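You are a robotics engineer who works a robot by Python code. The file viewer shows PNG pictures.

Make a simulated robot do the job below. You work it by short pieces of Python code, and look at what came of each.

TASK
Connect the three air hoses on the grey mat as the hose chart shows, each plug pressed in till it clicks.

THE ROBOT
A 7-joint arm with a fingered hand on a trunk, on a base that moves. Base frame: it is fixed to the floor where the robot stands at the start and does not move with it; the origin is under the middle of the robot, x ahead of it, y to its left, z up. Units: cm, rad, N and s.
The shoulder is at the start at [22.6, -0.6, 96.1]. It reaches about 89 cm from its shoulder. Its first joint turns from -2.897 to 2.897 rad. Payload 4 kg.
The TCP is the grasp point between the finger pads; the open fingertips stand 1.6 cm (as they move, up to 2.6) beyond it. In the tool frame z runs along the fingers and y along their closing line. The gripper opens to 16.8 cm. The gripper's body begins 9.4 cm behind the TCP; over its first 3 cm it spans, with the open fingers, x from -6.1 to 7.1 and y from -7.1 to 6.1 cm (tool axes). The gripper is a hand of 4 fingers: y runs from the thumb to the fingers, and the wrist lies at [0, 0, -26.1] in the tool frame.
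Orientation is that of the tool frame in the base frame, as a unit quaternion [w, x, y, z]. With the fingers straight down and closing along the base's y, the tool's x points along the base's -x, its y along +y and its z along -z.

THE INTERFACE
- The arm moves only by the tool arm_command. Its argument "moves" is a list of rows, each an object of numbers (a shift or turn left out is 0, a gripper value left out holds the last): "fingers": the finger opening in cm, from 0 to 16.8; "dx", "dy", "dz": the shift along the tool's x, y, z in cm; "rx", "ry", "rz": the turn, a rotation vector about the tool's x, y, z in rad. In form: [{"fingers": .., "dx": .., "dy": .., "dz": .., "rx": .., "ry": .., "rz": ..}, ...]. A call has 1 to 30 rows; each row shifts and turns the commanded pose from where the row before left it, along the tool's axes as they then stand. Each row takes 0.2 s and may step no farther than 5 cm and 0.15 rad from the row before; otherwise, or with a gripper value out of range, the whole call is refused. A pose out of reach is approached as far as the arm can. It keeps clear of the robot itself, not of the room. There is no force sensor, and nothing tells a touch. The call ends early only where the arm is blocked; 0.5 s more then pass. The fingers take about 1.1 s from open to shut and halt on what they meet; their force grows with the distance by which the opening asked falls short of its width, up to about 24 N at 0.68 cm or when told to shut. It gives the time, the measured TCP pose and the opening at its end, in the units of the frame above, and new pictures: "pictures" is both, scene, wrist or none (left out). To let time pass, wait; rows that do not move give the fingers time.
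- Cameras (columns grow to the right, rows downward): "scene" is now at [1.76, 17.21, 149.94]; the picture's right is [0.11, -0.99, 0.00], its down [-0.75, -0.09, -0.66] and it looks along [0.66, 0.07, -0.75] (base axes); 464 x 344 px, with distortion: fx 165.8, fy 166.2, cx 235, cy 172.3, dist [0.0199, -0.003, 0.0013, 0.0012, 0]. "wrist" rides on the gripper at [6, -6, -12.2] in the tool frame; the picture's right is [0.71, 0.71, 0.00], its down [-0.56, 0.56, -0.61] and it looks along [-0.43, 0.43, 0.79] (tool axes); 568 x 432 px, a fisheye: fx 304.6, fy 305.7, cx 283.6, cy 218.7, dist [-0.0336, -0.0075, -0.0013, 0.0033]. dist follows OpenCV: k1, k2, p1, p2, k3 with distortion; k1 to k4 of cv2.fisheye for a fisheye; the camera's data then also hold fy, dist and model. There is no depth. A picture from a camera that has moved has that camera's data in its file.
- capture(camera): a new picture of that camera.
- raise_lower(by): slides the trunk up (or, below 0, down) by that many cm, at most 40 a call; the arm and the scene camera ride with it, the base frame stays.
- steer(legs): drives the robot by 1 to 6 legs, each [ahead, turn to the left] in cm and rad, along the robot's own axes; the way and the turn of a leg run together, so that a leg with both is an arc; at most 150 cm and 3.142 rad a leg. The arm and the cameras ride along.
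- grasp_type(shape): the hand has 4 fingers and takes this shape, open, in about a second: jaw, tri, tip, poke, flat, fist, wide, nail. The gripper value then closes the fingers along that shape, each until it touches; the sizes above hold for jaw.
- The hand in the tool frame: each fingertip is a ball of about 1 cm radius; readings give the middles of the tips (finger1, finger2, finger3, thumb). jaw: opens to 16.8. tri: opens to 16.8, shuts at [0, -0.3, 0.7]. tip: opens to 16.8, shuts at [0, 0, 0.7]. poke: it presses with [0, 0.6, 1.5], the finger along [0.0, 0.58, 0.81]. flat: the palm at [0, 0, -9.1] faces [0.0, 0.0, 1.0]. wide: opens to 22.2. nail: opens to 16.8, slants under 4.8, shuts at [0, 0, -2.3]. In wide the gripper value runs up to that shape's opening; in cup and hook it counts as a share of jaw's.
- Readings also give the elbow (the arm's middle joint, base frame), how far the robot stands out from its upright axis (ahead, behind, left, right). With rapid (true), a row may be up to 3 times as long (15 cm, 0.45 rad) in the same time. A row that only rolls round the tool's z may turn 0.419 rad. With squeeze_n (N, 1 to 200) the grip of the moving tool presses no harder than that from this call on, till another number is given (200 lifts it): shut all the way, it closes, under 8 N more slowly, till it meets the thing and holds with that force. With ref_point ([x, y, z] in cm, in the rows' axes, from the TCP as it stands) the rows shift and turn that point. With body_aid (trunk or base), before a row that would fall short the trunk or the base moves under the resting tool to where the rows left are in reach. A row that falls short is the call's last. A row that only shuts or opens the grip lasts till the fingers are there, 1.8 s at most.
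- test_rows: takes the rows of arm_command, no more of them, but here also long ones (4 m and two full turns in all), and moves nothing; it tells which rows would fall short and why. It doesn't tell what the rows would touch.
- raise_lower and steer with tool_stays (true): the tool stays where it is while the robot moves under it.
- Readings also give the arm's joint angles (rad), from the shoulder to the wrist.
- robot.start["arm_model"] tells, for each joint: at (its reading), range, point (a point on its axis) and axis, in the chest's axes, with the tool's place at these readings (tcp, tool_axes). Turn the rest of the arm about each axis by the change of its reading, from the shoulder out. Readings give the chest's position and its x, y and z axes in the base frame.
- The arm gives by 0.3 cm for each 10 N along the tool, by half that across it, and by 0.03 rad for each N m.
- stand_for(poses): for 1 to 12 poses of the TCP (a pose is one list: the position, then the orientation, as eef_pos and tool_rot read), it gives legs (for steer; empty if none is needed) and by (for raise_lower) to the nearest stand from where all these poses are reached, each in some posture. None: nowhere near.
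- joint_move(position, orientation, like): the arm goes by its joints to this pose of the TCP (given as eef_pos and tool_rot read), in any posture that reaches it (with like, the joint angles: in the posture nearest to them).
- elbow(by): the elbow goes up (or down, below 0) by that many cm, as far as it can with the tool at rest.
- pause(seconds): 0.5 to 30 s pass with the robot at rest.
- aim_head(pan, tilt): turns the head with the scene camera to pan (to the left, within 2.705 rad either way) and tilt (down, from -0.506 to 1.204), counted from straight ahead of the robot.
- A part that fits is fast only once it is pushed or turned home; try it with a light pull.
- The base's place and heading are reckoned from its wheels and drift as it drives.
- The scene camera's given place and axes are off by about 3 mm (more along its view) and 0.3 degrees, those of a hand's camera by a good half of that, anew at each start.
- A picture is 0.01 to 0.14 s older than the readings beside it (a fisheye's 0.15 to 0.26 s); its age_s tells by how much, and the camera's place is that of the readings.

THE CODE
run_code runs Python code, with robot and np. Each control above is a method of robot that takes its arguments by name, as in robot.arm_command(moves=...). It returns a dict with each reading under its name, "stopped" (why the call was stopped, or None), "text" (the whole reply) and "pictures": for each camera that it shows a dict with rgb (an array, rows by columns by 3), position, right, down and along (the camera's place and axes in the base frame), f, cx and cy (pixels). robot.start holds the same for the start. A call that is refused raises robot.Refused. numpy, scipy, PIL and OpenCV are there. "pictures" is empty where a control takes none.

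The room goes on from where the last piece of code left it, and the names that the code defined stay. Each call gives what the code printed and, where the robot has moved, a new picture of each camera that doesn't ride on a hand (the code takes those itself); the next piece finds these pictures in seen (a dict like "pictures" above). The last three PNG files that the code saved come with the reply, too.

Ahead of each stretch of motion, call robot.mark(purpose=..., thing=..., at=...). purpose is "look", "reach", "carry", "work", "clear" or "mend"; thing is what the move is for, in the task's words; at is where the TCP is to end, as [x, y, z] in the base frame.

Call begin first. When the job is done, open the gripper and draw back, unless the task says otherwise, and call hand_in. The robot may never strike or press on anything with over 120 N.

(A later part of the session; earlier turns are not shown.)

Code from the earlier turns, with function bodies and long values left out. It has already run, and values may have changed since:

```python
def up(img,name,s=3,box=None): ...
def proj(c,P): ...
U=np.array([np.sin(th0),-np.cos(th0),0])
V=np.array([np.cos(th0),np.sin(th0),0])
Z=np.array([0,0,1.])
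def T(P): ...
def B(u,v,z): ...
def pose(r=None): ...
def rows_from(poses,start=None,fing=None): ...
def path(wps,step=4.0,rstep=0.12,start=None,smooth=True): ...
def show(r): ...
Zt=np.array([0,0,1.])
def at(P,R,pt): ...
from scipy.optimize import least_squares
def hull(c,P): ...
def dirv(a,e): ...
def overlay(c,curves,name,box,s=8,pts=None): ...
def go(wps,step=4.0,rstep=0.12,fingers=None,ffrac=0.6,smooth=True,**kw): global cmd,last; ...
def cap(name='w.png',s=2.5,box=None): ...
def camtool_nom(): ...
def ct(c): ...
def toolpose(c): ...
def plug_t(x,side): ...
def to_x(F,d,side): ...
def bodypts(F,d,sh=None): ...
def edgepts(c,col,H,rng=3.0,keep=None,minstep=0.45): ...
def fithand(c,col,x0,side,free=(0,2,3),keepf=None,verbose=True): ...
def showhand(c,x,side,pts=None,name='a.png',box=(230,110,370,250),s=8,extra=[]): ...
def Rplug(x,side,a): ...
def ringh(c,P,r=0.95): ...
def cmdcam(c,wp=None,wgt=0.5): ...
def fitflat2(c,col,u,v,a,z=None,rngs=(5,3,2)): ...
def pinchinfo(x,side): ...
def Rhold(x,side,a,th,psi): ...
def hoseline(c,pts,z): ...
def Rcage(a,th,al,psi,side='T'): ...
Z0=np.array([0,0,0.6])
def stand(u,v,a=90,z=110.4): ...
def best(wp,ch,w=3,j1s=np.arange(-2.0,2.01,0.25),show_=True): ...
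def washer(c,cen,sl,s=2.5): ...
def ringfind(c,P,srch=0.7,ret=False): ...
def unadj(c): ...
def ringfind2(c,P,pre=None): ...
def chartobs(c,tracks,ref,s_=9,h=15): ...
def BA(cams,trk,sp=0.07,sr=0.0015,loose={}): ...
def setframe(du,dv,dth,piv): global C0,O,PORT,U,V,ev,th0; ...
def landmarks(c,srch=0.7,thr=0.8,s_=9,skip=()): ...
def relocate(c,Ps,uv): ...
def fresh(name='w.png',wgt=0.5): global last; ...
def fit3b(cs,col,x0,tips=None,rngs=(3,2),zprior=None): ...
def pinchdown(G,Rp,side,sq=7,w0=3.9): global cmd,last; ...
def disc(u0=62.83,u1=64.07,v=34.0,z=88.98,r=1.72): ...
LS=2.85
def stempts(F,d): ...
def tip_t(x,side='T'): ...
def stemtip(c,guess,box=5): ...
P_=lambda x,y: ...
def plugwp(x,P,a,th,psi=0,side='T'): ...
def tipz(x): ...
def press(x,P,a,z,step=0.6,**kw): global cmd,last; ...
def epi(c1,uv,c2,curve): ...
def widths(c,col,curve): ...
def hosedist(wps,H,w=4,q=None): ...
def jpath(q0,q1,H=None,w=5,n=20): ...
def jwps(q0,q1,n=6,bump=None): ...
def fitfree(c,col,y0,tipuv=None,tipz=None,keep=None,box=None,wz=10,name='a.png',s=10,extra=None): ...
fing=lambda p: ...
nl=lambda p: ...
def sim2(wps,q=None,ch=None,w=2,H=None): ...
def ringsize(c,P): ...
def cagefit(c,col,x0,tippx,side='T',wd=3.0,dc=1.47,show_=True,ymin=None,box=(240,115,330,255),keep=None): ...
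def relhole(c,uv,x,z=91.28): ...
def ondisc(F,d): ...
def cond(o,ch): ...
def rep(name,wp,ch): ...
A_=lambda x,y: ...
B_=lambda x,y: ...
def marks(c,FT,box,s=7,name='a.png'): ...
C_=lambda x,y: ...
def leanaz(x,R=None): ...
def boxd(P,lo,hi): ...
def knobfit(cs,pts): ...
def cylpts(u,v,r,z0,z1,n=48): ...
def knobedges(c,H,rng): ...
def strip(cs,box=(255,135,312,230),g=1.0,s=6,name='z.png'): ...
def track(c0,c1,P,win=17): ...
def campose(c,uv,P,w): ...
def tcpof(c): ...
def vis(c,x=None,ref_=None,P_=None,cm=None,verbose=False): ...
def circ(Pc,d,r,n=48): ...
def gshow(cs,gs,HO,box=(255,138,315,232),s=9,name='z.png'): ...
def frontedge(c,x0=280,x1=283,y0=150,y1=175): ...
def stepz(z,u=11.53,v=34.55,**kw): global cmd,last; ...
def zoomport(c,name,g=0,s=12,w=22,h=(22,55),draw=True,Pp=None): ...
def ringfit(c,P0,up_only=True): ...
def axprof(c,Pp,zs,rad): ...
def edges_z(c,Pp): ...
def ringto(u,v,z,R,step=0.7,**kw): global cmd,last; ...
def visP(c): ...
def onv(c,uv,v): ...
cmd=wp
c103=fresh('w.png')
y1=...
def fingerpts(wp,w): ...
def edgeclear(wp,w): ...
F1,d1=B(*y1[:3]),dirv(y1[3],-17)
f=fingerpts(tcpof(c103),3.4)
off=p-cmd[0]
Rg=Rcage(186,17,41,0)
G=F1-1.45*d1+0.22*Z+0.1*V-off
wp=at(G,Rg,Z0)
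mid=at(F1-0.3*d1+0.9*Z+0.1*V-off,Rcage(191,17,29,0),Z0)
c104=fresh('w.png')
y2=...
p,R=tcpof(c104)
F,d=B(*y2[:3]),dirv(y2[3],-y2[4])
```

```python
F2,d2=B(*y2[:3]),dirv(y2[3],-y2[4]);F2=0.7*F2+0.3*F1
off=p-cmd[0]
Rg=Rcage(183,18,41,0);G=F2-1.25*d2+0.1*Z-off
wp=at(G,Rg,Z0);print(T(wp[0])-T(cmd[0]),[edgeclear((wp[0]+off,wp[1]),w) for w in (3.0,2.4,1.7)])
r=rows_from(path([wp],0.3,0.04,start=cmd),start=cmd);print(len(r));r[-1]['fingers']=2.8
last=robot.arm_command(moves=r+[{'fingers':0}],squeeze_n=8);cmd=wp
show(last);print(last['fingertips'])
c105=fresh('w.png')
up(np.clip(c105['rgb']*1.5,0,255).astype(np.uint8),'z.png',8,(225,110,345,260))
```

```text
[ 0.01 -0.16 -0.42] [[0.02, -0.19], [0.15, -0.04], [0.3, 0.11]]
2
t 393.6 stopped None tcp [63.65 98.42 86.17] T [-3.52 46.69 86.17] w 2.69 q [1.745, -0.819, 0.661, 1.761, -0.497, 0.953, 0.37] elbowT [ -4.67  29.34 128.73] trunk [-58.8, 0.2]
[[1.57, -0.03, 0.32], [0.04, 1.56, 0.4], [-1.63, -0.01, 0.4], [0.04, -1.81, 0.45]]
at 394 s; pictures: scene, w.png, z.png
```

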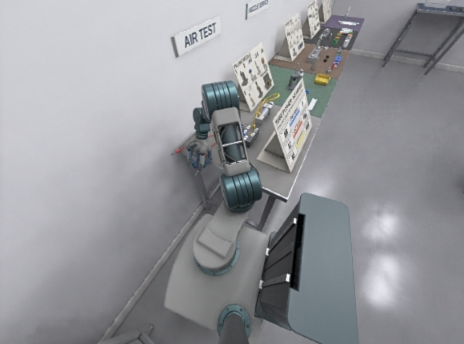

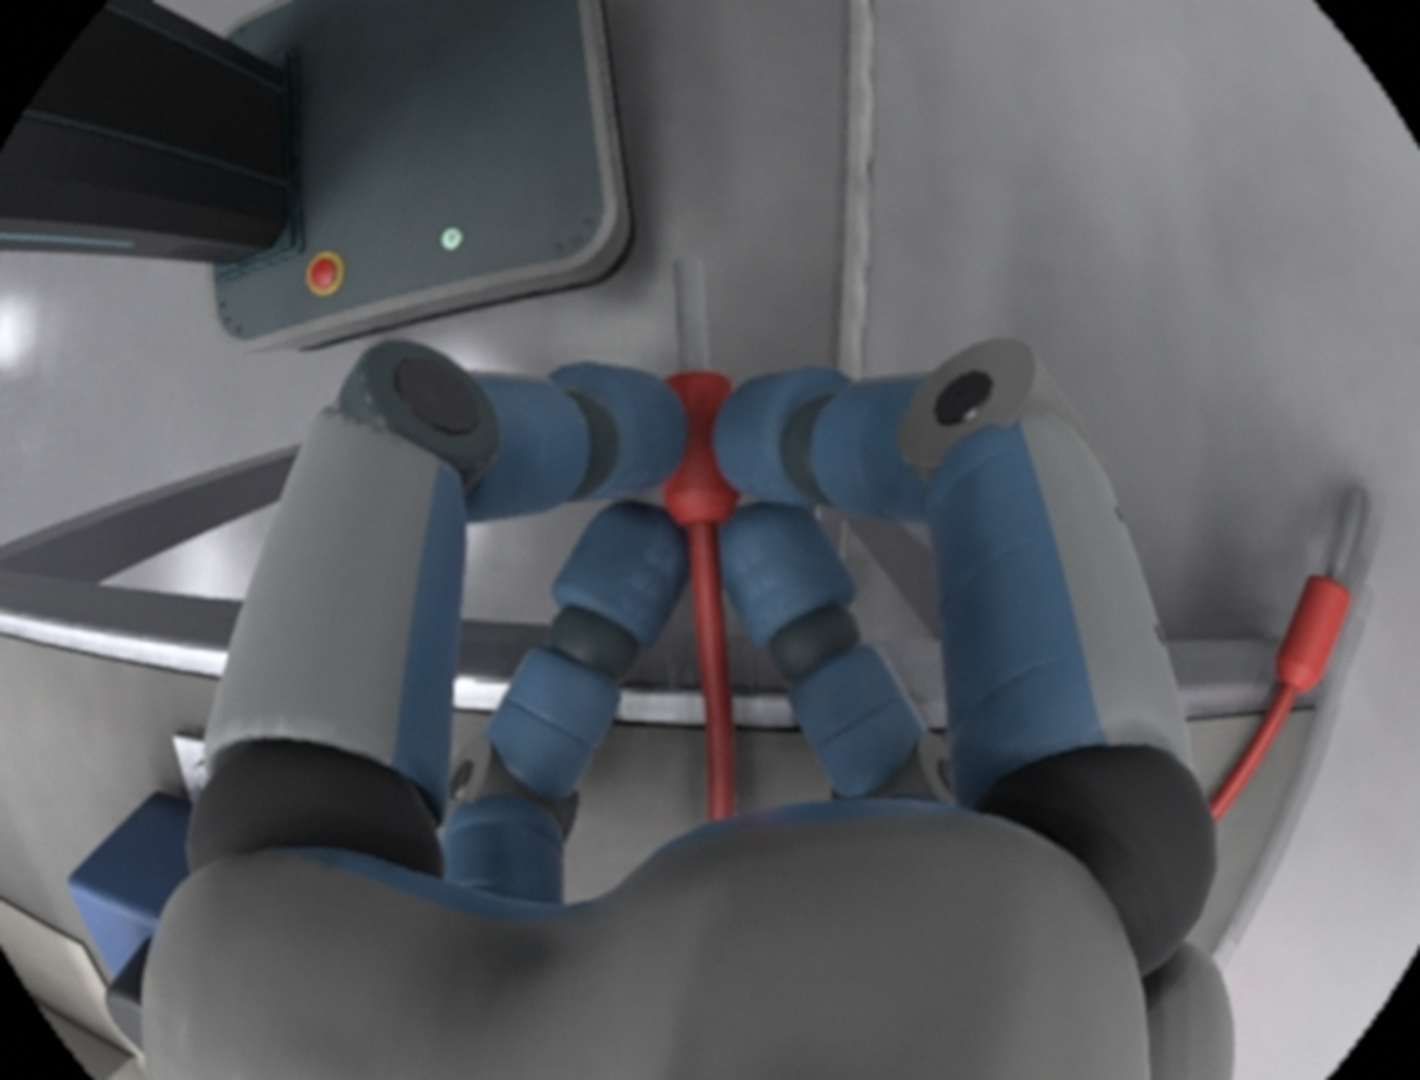

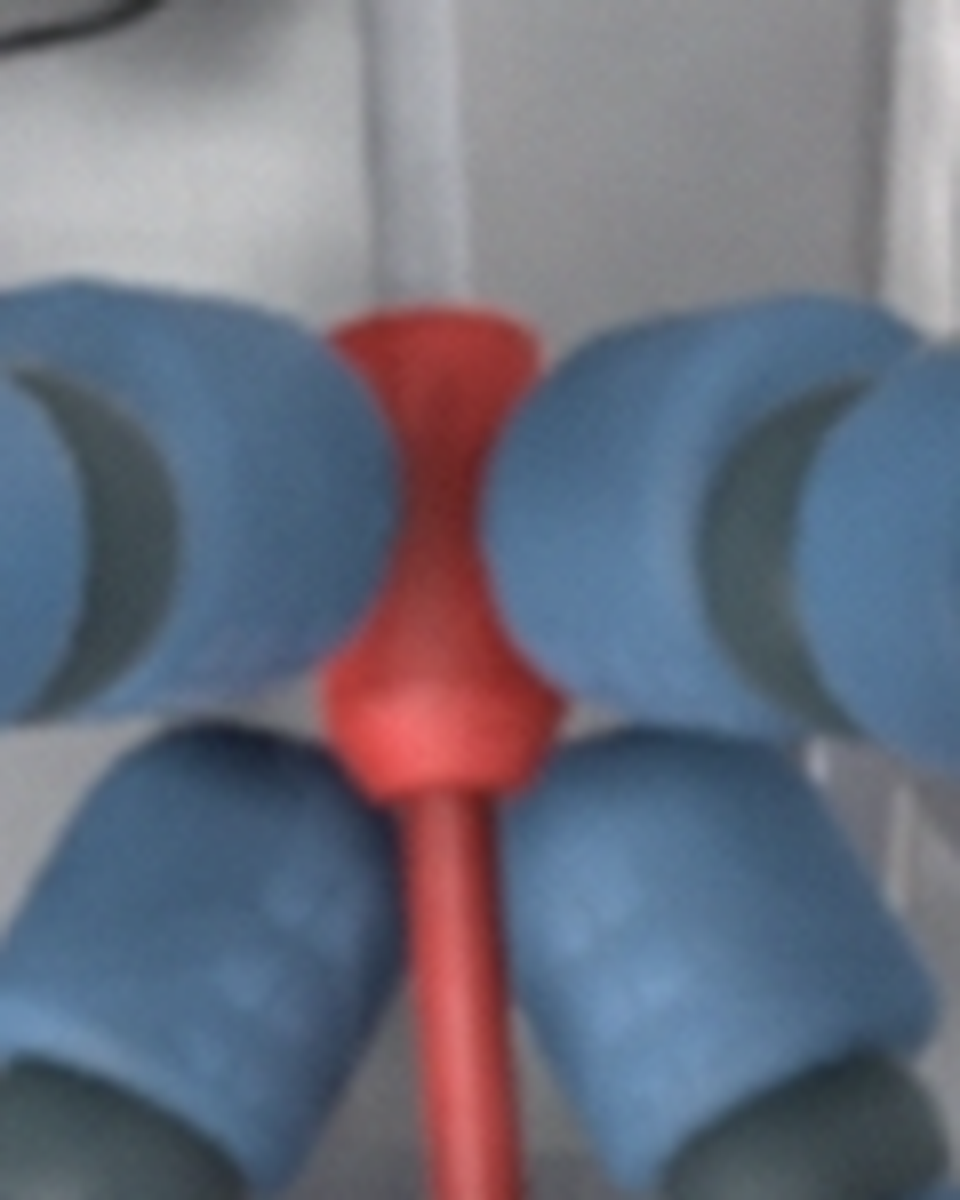

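```python
show(last);print(last['fingertips'])
y3=fitfree(c105,'r',[-5.6,46.45,85.2,188,17],tipuv=np.array([274.8,103.0]),keep=lambda p:(p[1]<154 and not 271<p[0]<284 and p[0]>267) or (p[1]>196 and not 274<p[0]<288),box=(240,95,320,235),s=8)
p,R=tcpof(c105)
def inring(y_,c):
    p,R=tcpof(c);F,d=B(*y_[:3]),dirv(y_[3],-y_[4]);x_=to_x(R.T@(F-p),R.T@d,'T');Ft,dt=plug_t(x_,'T');o=Z0-Ft
    print('x',x_,'ring behind front %.2f'%(-o@dt),'off axis',np.array([U,V,Z])@(R@(o-dt*(o@dt))))
    tp=np.array(last['fingertips']);print('tips behind',(Ft-tp)@dt,'dist',np.linalg.norm(np.cross(tp-Ft,dt),axis=1));return x_
inring(y3,c105)
```

```text
t 394.1 stopped None tcp [63.65 98.43 86.17] T [-3.53 46.69 86.17] w 2.35 q [1.745, -0.819, 0.661, 1.761, -0.497, 0.953, 0.37] elbowT [ -4.67  29.34 128.73] trunk [-58.8, 0.2]
[[1.55, 0.05, 0.44], [0.01, 1.68, 0.5], [-1.62, 0.03, 0.52], [-0.04, -1.96, 0.52]]
plug [ -5.72  46.44  86.61 185.12 -29.92] tip [-8.18 46.22 88.03] rear [-3.17 46.67 85.14] res 0.16 35
x [ 2.13 -0.16  0.47 -6.93 -1.86] ring behind front 2.14 off axis [0.06 0.09 0.11]
tips behind [1.1  3.34 3.25 0.74] dist [1.26 1.3  1.13 1.28]
at 394 s; pictures: a.png
```

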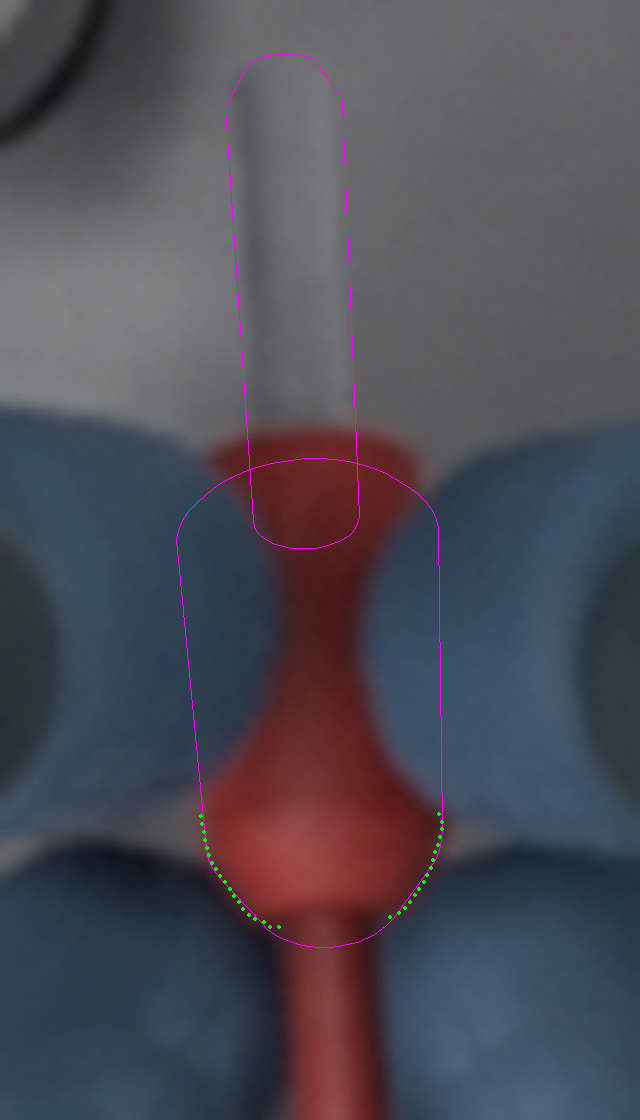

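```python
c106=fresh('w.png');show(last);print(last['fingertips'])
up(np.clip(c106['rgb']*1.5,0,255).astype(np.uint8),'z.png',8,(225,90,345,240))
```

```text
t 394.6 stopped None tcp [63.65 98.43 86.17] T [-3.53 46.69 86.17] w 2.23 q [1.745, -0.819, 0.661, 1.761, -0.497, 0.953, 0.368] elbowT [ -4.67  29.34 128.73] trunk [-58.8, 0.2]
[[1.55, 0.05, 0.44], [0.01, 1.68, 0.5], [-1.62, 0.03, 0.52], [-0.01, -1.74, 0.54]]
at 395 s; pictures: scene, w.png, z.png
```

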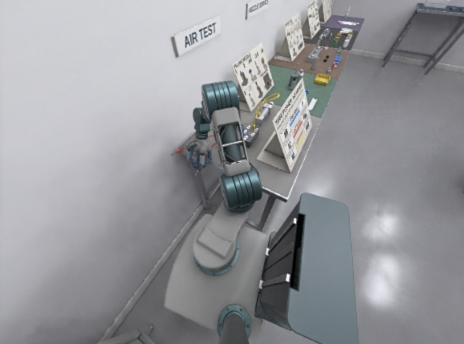

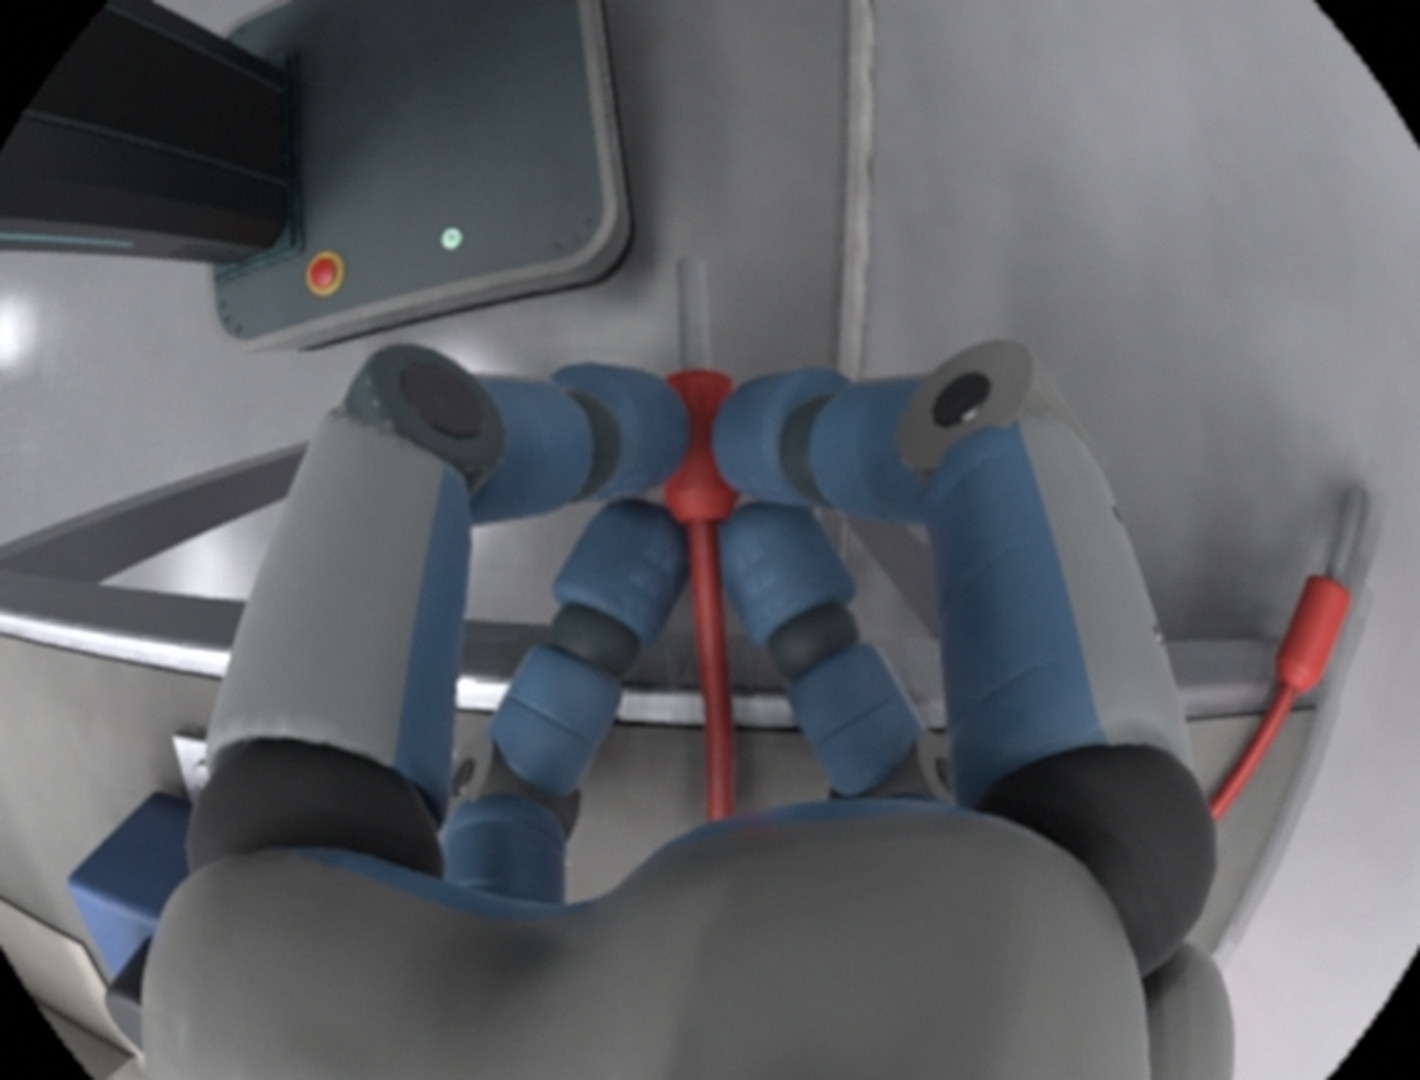

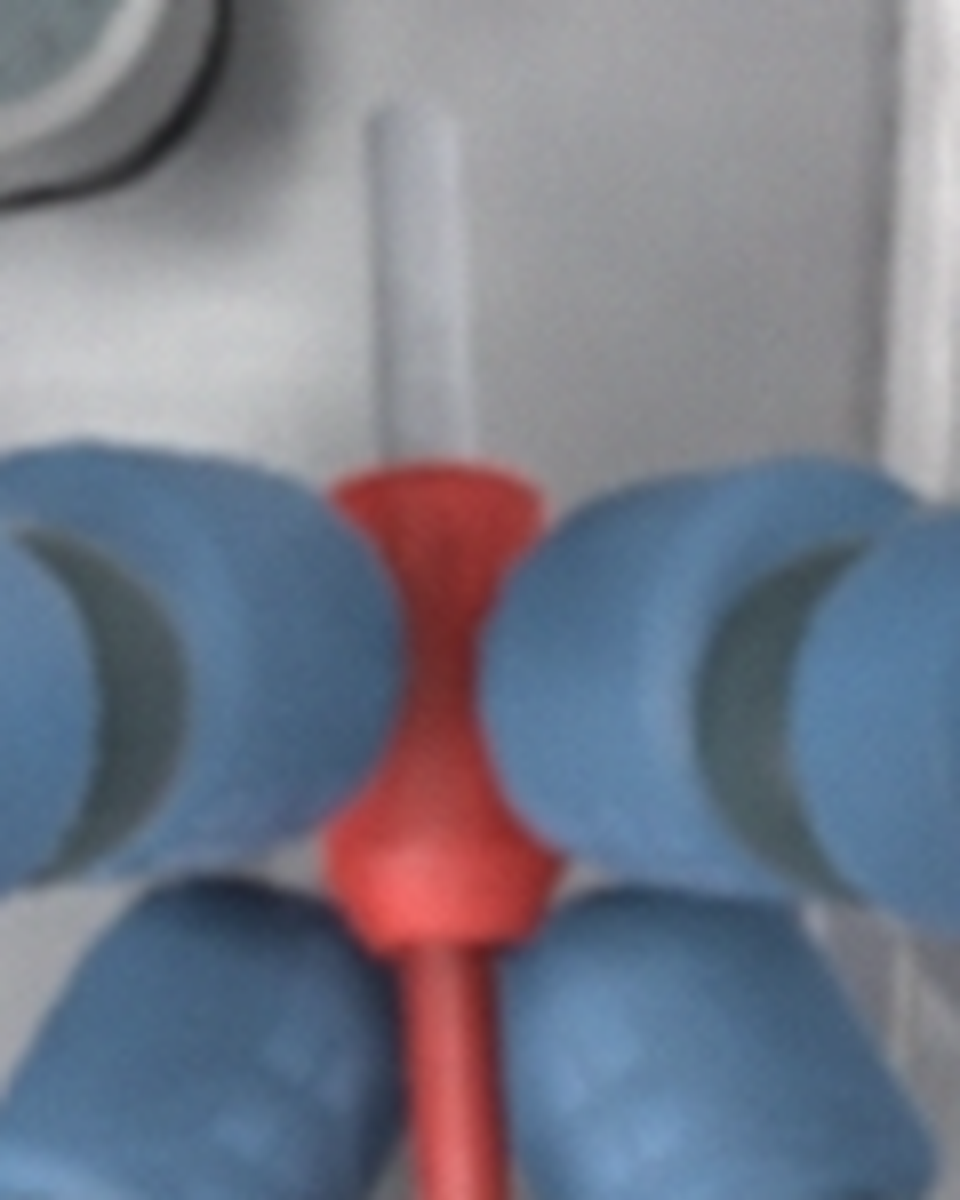

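```python
p,R=tcpof(c106)
def fit3(c,tip,front,rear,y0,pitch=None,wp_=0.15):
    def res(y):
        F,d=B(*y[:3]),dirv(y[3],-y[4]);H=hull(c,bodypts(F,d)).reshape(-1,2)
        r=[*(proj(c,F+LS*d)-tip),H[:,1].min()-front,*(proj(c,F-2.95*d)-rear)]
        if pitch is not None:r.append(wp_*(y[4]-pitch))
        return np.array(r)
    s_=least_squares(res,y0,jac=lambda y:np.array([(res(y+h)-res(y-h))/(2*h.sum()) for h in np.diag([.01,.01,.01,.2,.2])]).T);print(s_.x,s_.fun);return s_.x
y3=fit3(c106,np.array([276.2,102.8]),147.3,np.array([280.6,208.0]),np.array([-5.7,46.45,85.1,188,18]),19,0.5)
inring(y3,c106)
for dl,tau in ((20,30),(24,28),(24,32),(28,28)):
    Fn=B(0.8,47.5,86.9)+dirv(188,-dl+4)*(3.2+0.8+1.3)+dirv(188,-dl)*2.95
    wp=at(Fn-1.5*dirv(188,-dl),Rcage(184,dl,dl+tau,0),Z0);print(dl,tau,T(Fn),[edgeclear(wp,w) for w in (2.8,1.7)]);sim2([wp],w=2.8)
```

```text
[ -6.02  46.42  84.86 185.46  19.33] [-0.   -0.13  0.2   0.   -0.09  0.17]
x [ 1.73 -0.16  2.2  42.35 -2.38] ring behind front 2.36 off axis [-0.01  0.07  0.02]
tips behind [1.73 3.35 3.23 1.45] dist [1.49 1.41 1.3  1.44]
20 30 [-6.99 46.41 84.43] [[-0.03, -0.36], [0.15, -0.17]]
[-5.3 46.6 85.5] q [ 1.71 -0.73  0.74  1.72 -0.64  0.99  0.41] err 0.01 marg 0.81 sv 9.4 dq 0.05 [(-0.9, 'table', 'dist'), (4.2, 'reg', 'prox'), (7.7, 'legs', 'prox')]
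24 28 [-6.8  46.43 83.89] [[-0.24, -0.57], [-0.07, -0.41]]
[-5.2 46.6 85. ] q [ 1.72 -0.77  0.73  1.74 -0.59  0.96  0.39] err 0.00 marg 0.81 sv 9.8 dq 0.04 [(-0.9, 'table', 'dist'), (4.3, 'reg', 'prox'), (7.5, 'legs', 'prox')]
24 32 [-6.8  46.43 83.89] [[-0.68, -0.99], [-0.51, -0.86]]
[-5.1 46.6 85. ] q [ 1.69 -0.69  0.79  1.69 -0.68  1.01  0.43] err 0.01 marg 0.78 sv 8.9 dq 0.06 [(-1.2, 'table', 'prox'), (4.2, 'reg', 'prox'), (7.2, 'legs', 'prox')]
28 28 [-6.57 46.46 83.36] [[-0.69, -0.99], [-0.53, -0.88]]
[-5.  46.7 84.6] q [ 1.72 -0.77  0.74  1.74 -0.58  0.96  0.38] err 0.00 marg 0.82 sv 9.8 dq 0.04 [(-1.2, 'table', 'prox'), (4.3, 'reg', 'prox'), (7.2, 'legs', 'prox')]
at 395 s; pictures: none, as the robot has not moved
```

```python
wp=(cmd[0]+1.5*Z+0.3*U,cmd[1])
last=robot.arm_command(moves=[{'fingers':0}]+rows_from(path([wp],0.5,0.05,start=cmd),start=cmd),squeeze_n=15);cmd=wp
c107=fresh('w.png');show(last);print(last['fingertips'])
up(np.clip(c107['rgb']*1.5,0,255).astype(np.uint8),'z.png',8,(225,90,345,240))
```

```text
t 396.9 stopped None tcp [63.77 98.29 87.66] T [-3.35 46.75 87.66] w 1.74 q [1.737, -0.799, 0.632, 1.754, -0.522, 0.99, 0.389] elbowT [ -5.05  28.69 129.25] trunk [-58.8, 0.2]
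[[1.2, 0.01, 0.45], [0.02, 1.43, 0.43], [-1.49, 0.0, 0.54], [-0.04, -1.29, 0.48]]
at 397 s; pictures: scene, w.png, z.png
```

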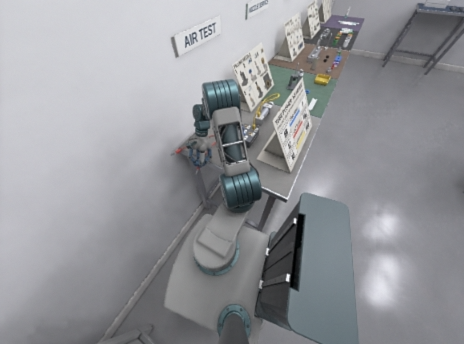

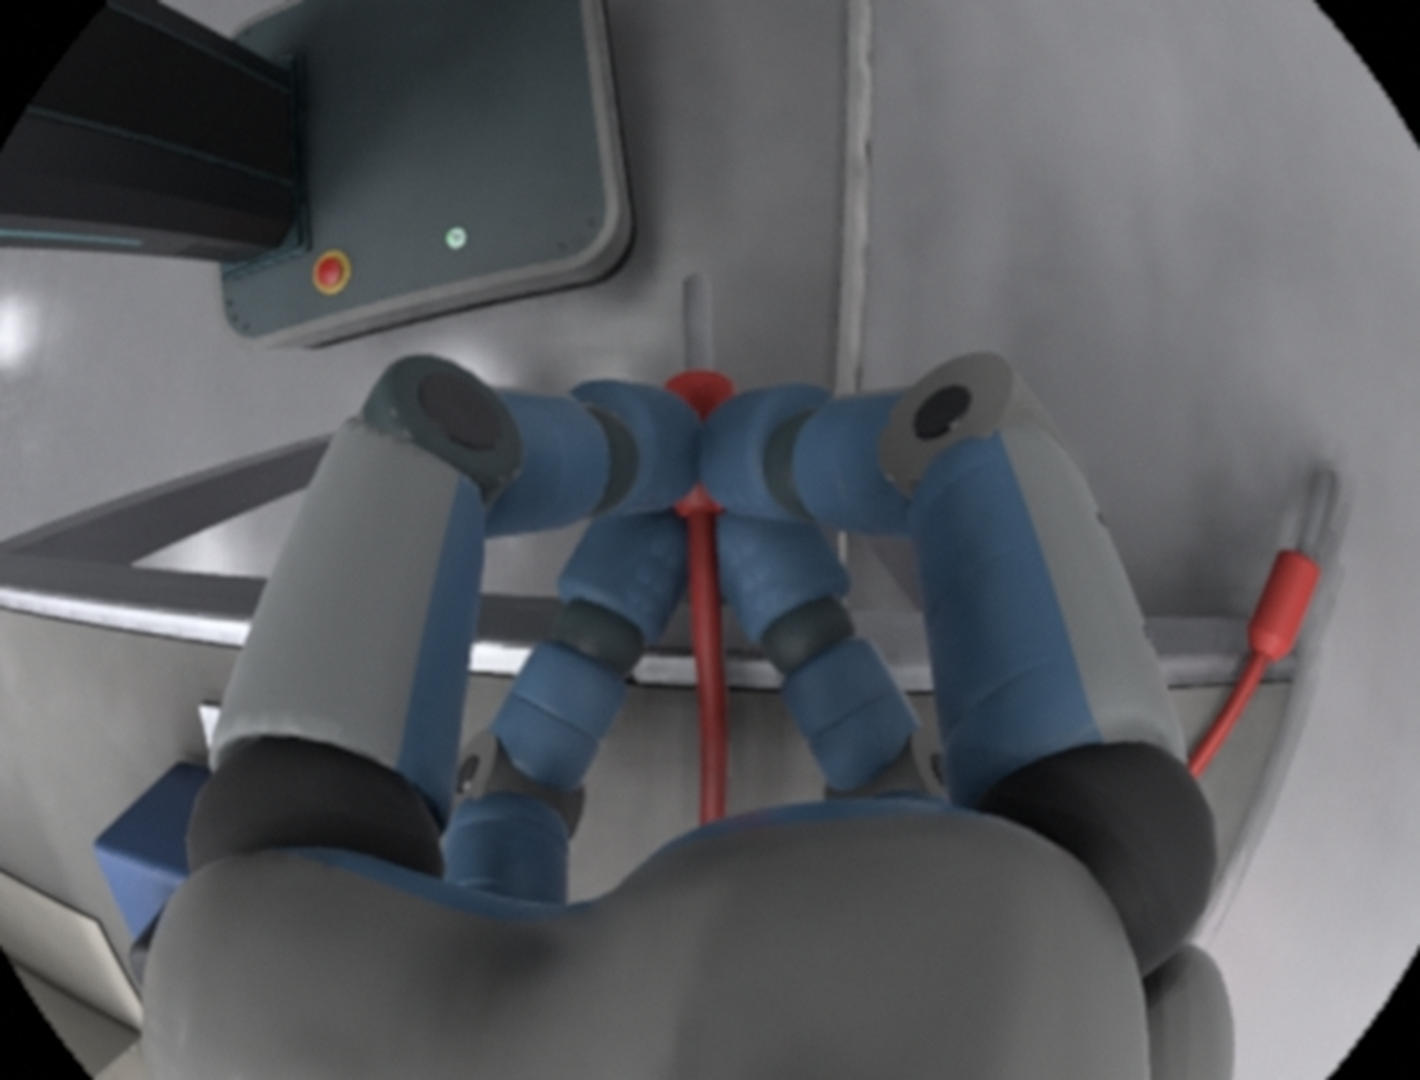

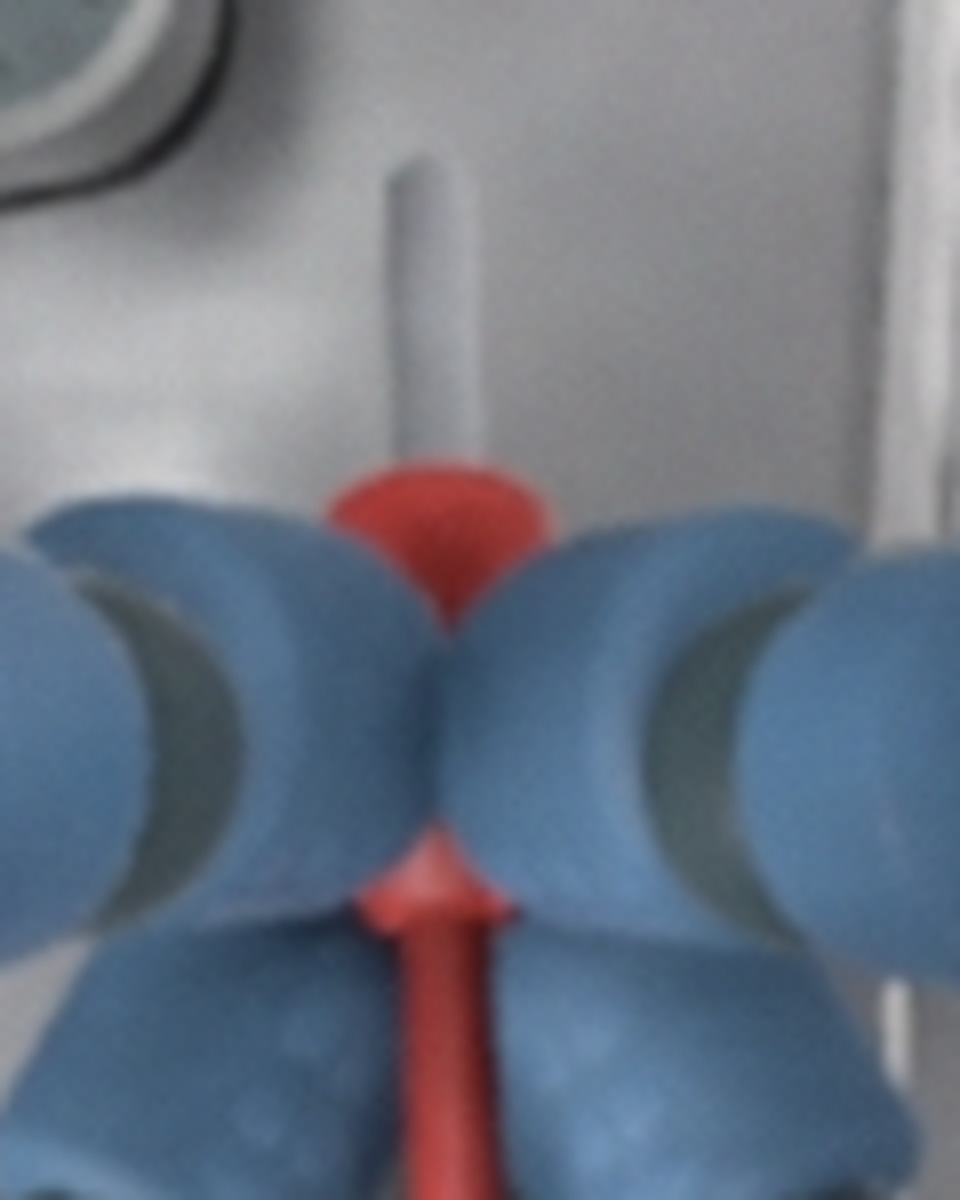

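```python
for pit in (28,33,38):
    y4=fit3(c107,np.array([278.7,109.6]),147.3,np.array([280.3,205.5]),np.array([-5.7,46.45,85.5,186,pit]),pit,0.5);inring(y4,c107)
y4=fit3(c107,np.array([278.7,109.6]),147.3,np.array([280.3,205.5]),np.array([-5.7,46.45,85.5,186,33]));xr=inring(y4,c107)
showhand(c107,xr,'T',None,'a.png',(240,95,320,235),8);
```

```text
[ -5.64  46.5   85.65 184.07  28.21] [-0.   -0.09  0.13  0.   -0.05  0.1 ]
x [ 1.38 -0.11  2.75 51.28 -1.02] ring behind front 2.54 off axis [-0.13  0.06  0.24]
tips behind [2.15 3.32 3.23 2.07] dist [1.38 1.15 1.12 1.35]
[ -5.66  46.5   86.08 184.13  31.68] [ 0.    0.55 -0.76 -0.    0.28 -0.66]
x [ 1.57 -0.11  2.37 54.75 -1.04] ring behind front 2.35 off axis [ 0.13  0.07 -0.22]
tips behind [2.   3.08 2.99 1.92] dist [1.06 1.45 1.48 1.02]
[ -5.68  46.51  86.52 184.19  34.98] [ 0.    1.22 -1.64 -0.    0.58 -1.51]
x [ 1.76 -0.1   1.97 58.06 -1.05] ring behind front 2.09 off axis [ 0.44  0.09 -0.63]
tips behind [1.79 2.78 2.68 1.71] dist [0.92 1.87 1.92 0.87]
[ -5.64  46.5   85.71 184.08  28.71] [0. 0. 0. 0. 0.]
x [ 1.41 -0.11  2.7  51.78 -1.02] ring behind front 2.52 off axis [-0.1   0.06  0.17]
tips behind [2.13 3.29 3.2  2.05] dist [1.33 1.18 1.16 1.29]
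at 397 s; pictures: a.png
```

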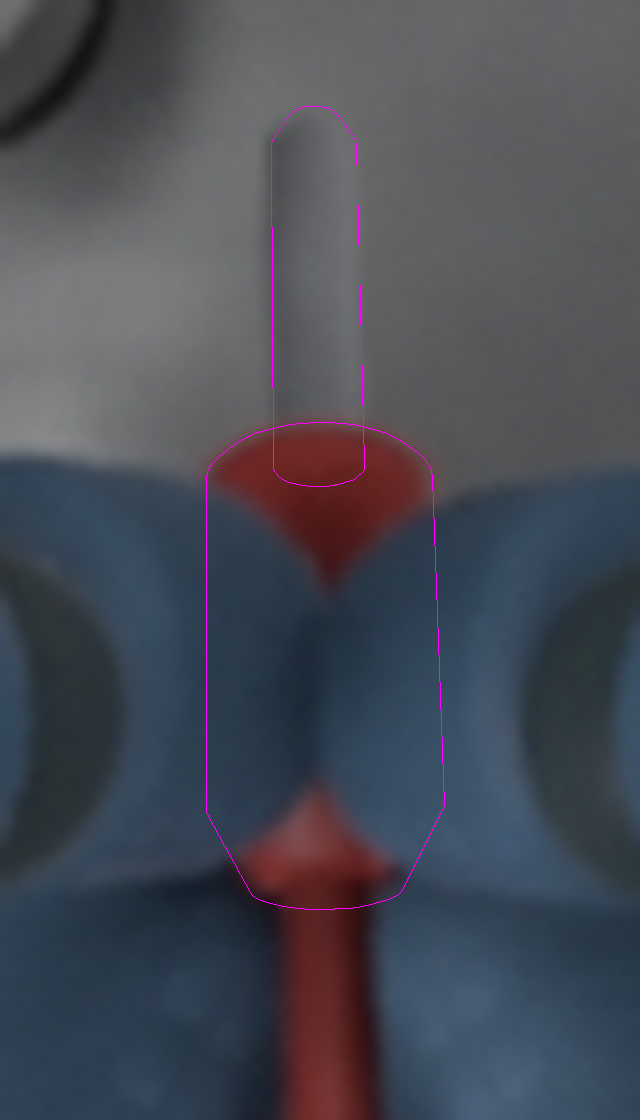

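```python
xr=np.array([1.45,-0.11,2.62,52.5,-1.0])
thv=85
robot.mark(purpose='mend',thing='first plug of the red hose: push it back into the grip against the mat',at=[float(v) for v in plugwp(xr,B(4.0,47.5,86.0),185,thv)[0]])
wps=[plugwp(xr,B(-2.5,46.9,88.2),185,55),plugwp(xr,B(3.2,47.4,88.0),185,thv-3),plugwp(xr,B(4.0,47.5,86.9),185,thv)]
sim2(wps,w=2)
go(wps,step=1.6,rstep=0.1,squeeze_n=12)
c108=fresh('w.png');print(last['fingertips'])
up(np.clip(c108['rgb']*1.5,0,255).astype(np.uint8),'z.png',8,(225,90,345,240))
```

```text
[ 0.5 47.2 93.2] q [ 1.77 -1.12  0.32  1.91  0.06  0.89  0.21] err 0.01 marg 0.65 sv 10.1 dq 0.08 [(0.4, 'table', 'dist'), (4.2, 'reg', 'prox'), (9.7, 'legs', 'prox')]
[ 3.6 47.5 93.8] q [ 1.71 -1.38  0.26  2.15  0.59  0.52  0.24] err 0.00 marg 0.42 sv 12.2 dq 0.07 [(5.9, 'table', 'dist'), (6.7, 'reg', 'prox'), (13.2, 'wall', 'J6')]
[ 4.1 47.6 92.7] q [ 1.7  -1.4   0.31  2.18  0.62  0.45  0.28] err 0.00 marg 0.39 sv 12.3 dq 0.07 [(4.7, 'table', 'dist'), (6.7, 'reg', 'dist'), (12.3, 'legs', 'dist')]
t 399.6 stopped None tcp [67.22 91.73 92.96] T [ 4.04 47.28 92.96] w 1.44 q [1.656, -1.356, 0.283, 2.211, 0.618, 0.433, 0.281] elbowT [-16.62  27.57 134.25] trunk [-58.8, 0.2]
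  errT [-0.02 -0.29  0.23] [ 0. -1.  3.] tips [[1.2, 0.01, 0.45], [0.04, 1.46, 0.65], [-1.56, -0.07, 0.56], [0.02, -1.35, 0.48]]
[[1.2, 0.01, 0.45], [0.04, 1.46, 0.65], [-1.56, -0.07, 0.56], [0.02, -1.35, 0.48]]
at 400 s; pictures: scene, w.png, z.png
```

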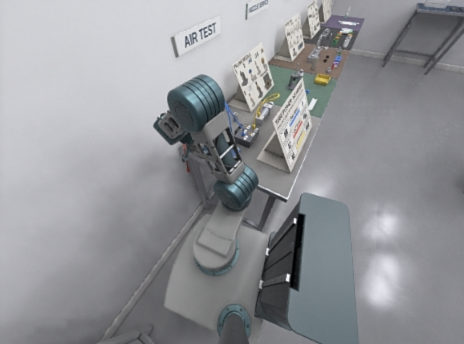

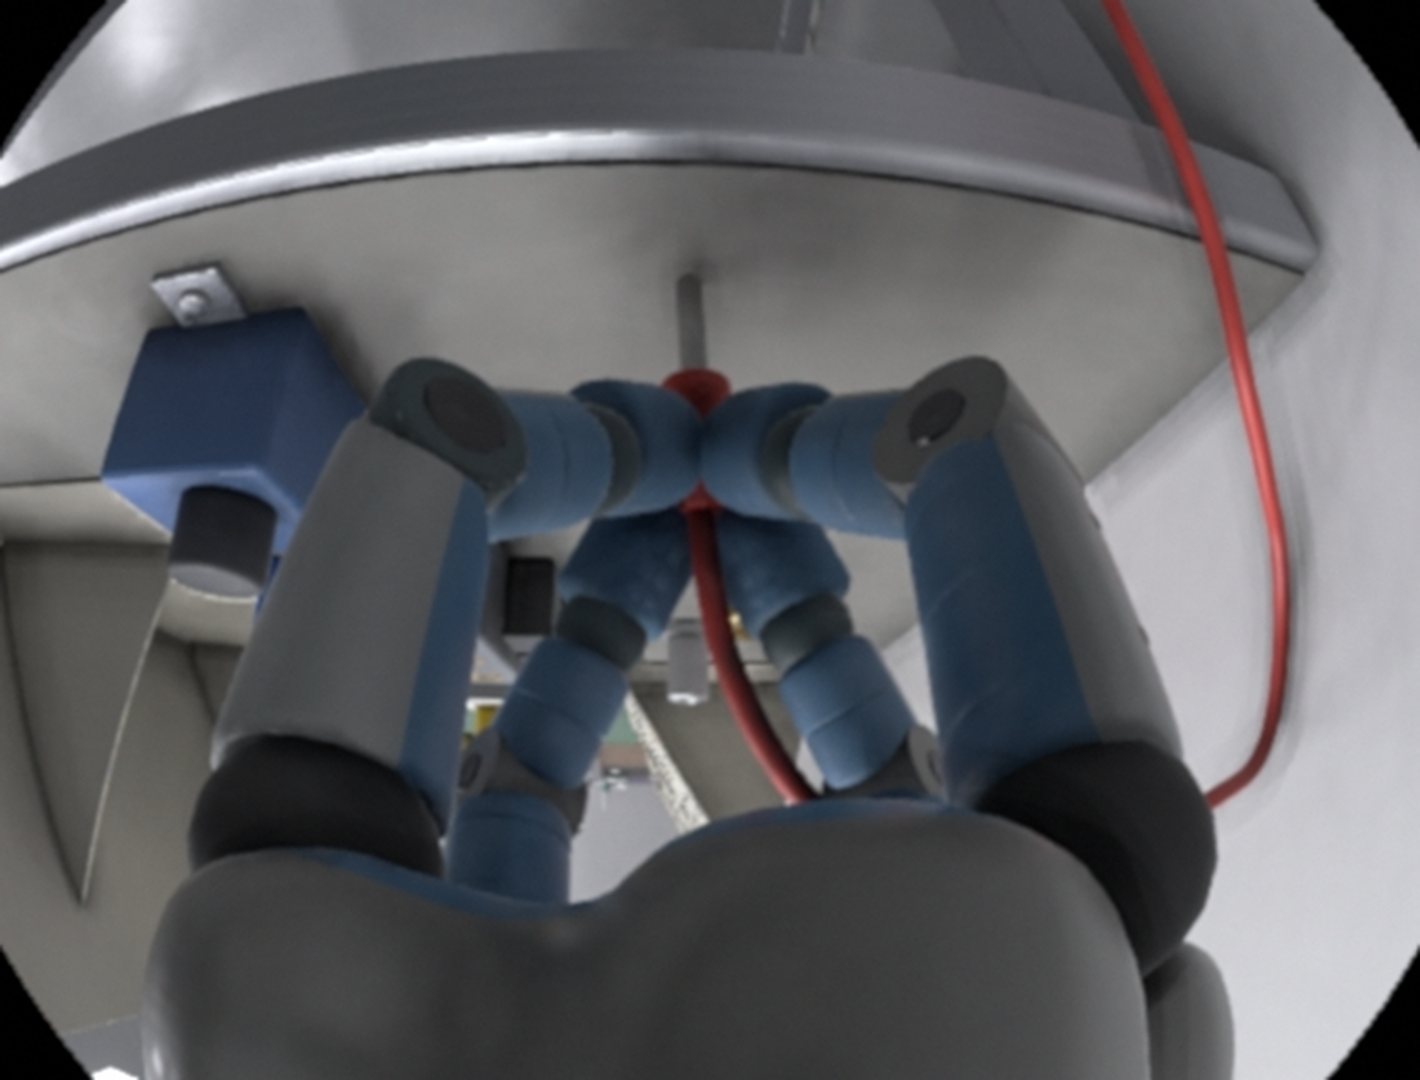

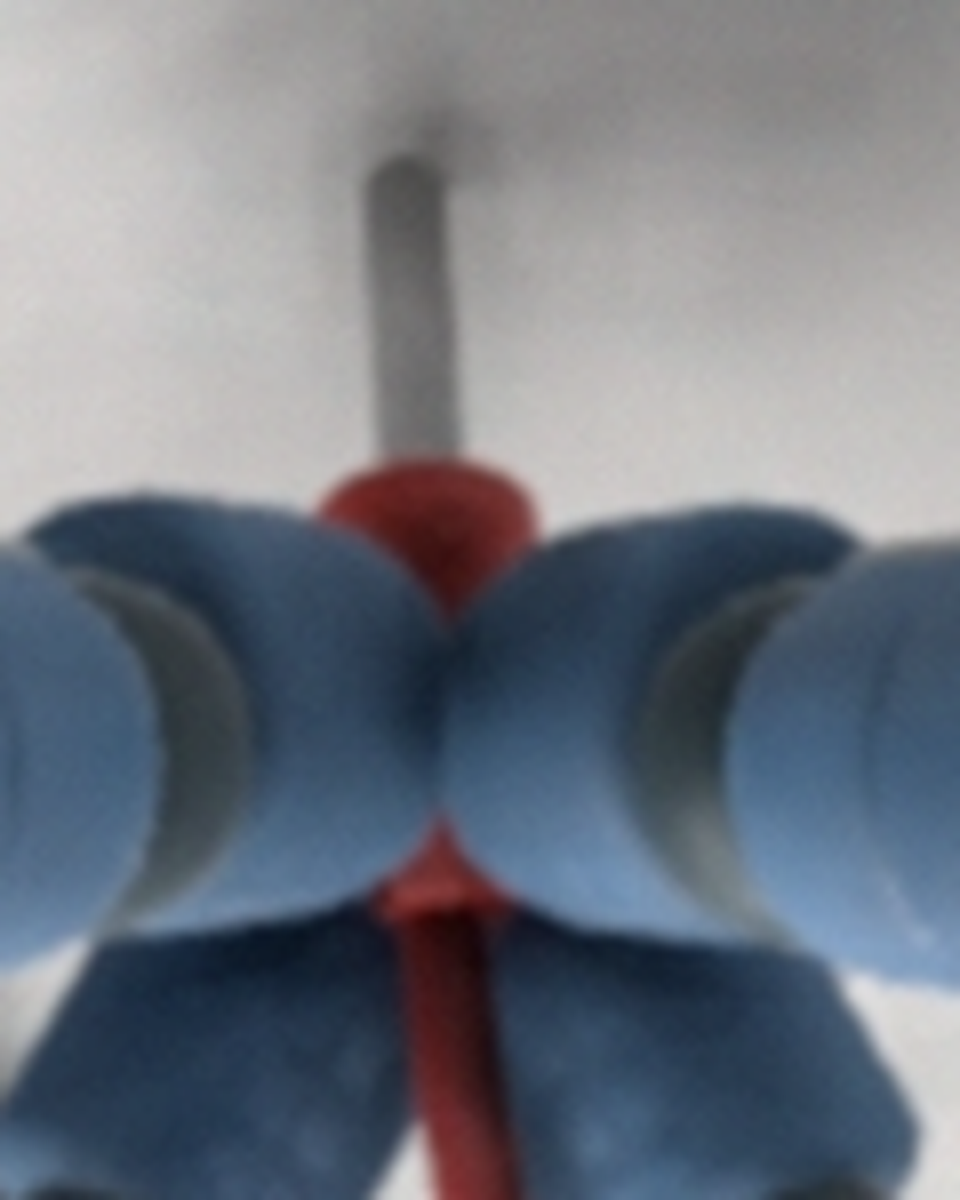

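```python
def gripfit(c,tip,front,rear,x0):
    cT=ct(c)
    def res(x):
        F,d=plug_t(x,'T');H=hull(cT,bodypts(F,d)).reshape(-1,2);o=Z0-F
        return np.array([*(proj(cT,F+LS*d)-tip),H[:,1].min()-front,*(proj(cT,F-2.95*d)-rear),*(4*(o-d*(o@d)))])
    s_=least_squares(res,x0,jac=lambda y:np.array([(res(y+h)-res(y-h))/(2*h.sum()) for h in np.diag([.01,.01,.01,.2,.2])]).T)
    F,d=plug_t(s_.x,'T');tp=np.array(last['fingertips']);print(s_.x,'s %.2f'%((F-Z0)@d),'behind',(F-tp)@d,'dist',np.linalg.norm(np.cross(tp-F,d),axis=1),'res',np.round(s_.fun,1));return s_.x
xr=gripfit(c108,np.array([275.2,109.4]),146.9,np.array([280.0,204.5]),xr)
p,R=tcpof(c108);F,d=plug_t(xr,'T');print('tip',T(p+R@tip_t(xr)),'dir',np.array([U,V,Z])@(R@d))
dn=0.35*(R@d)+0.65*(-Z);dn/=np.linalg.norm(dn)
base=cmd
def pushto(s,**kw):
    global last,cmd
    wp=(base[0]+s*dn,base[1]);last=robot.arm_command(moves=rows_from(path([wp],0.4,0.05,start=cmd),start=cmd),**kw);cmd=wp
    p,R=pose();print('err',T(p)-T(wp[0]),last['gripper_width'],last['fingertips'])
s0=T(p+R@tip_t(xr))[2]-86.5;print(s0)
pushto(s0+0.6,squeeze_n=5)
c109=cap('w.png')
up(np.clip(c109['rgb']*1.5,0,255).astype(np.uint8),'z.png',8,(225,90,345,240))
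```

```text
[ 1.47 -0.22  2.64 52.86 -2.92] s 2.52 behind [2.18 3.14 3.13 1.99] dist [1.27 1.36 1.33 1.23] res [ 0.   0.1 -0.4  0.1  0.3  0.4  0.1 -0.1]
tip [ 3.98 47.18 86.91] dir [-0.08 -0.04 -1.  ]
0.41428224937976665
err [-0.01 -0.12  0.66] 1.37 [[1.07, -0.02, 0.4], [0.02, 1.63, 0.57], [-1.58, -0.03, 0.56], [-0.07, -1.22, 0.52]]
at 402 s; pictures: scene, w.png, z.png
```

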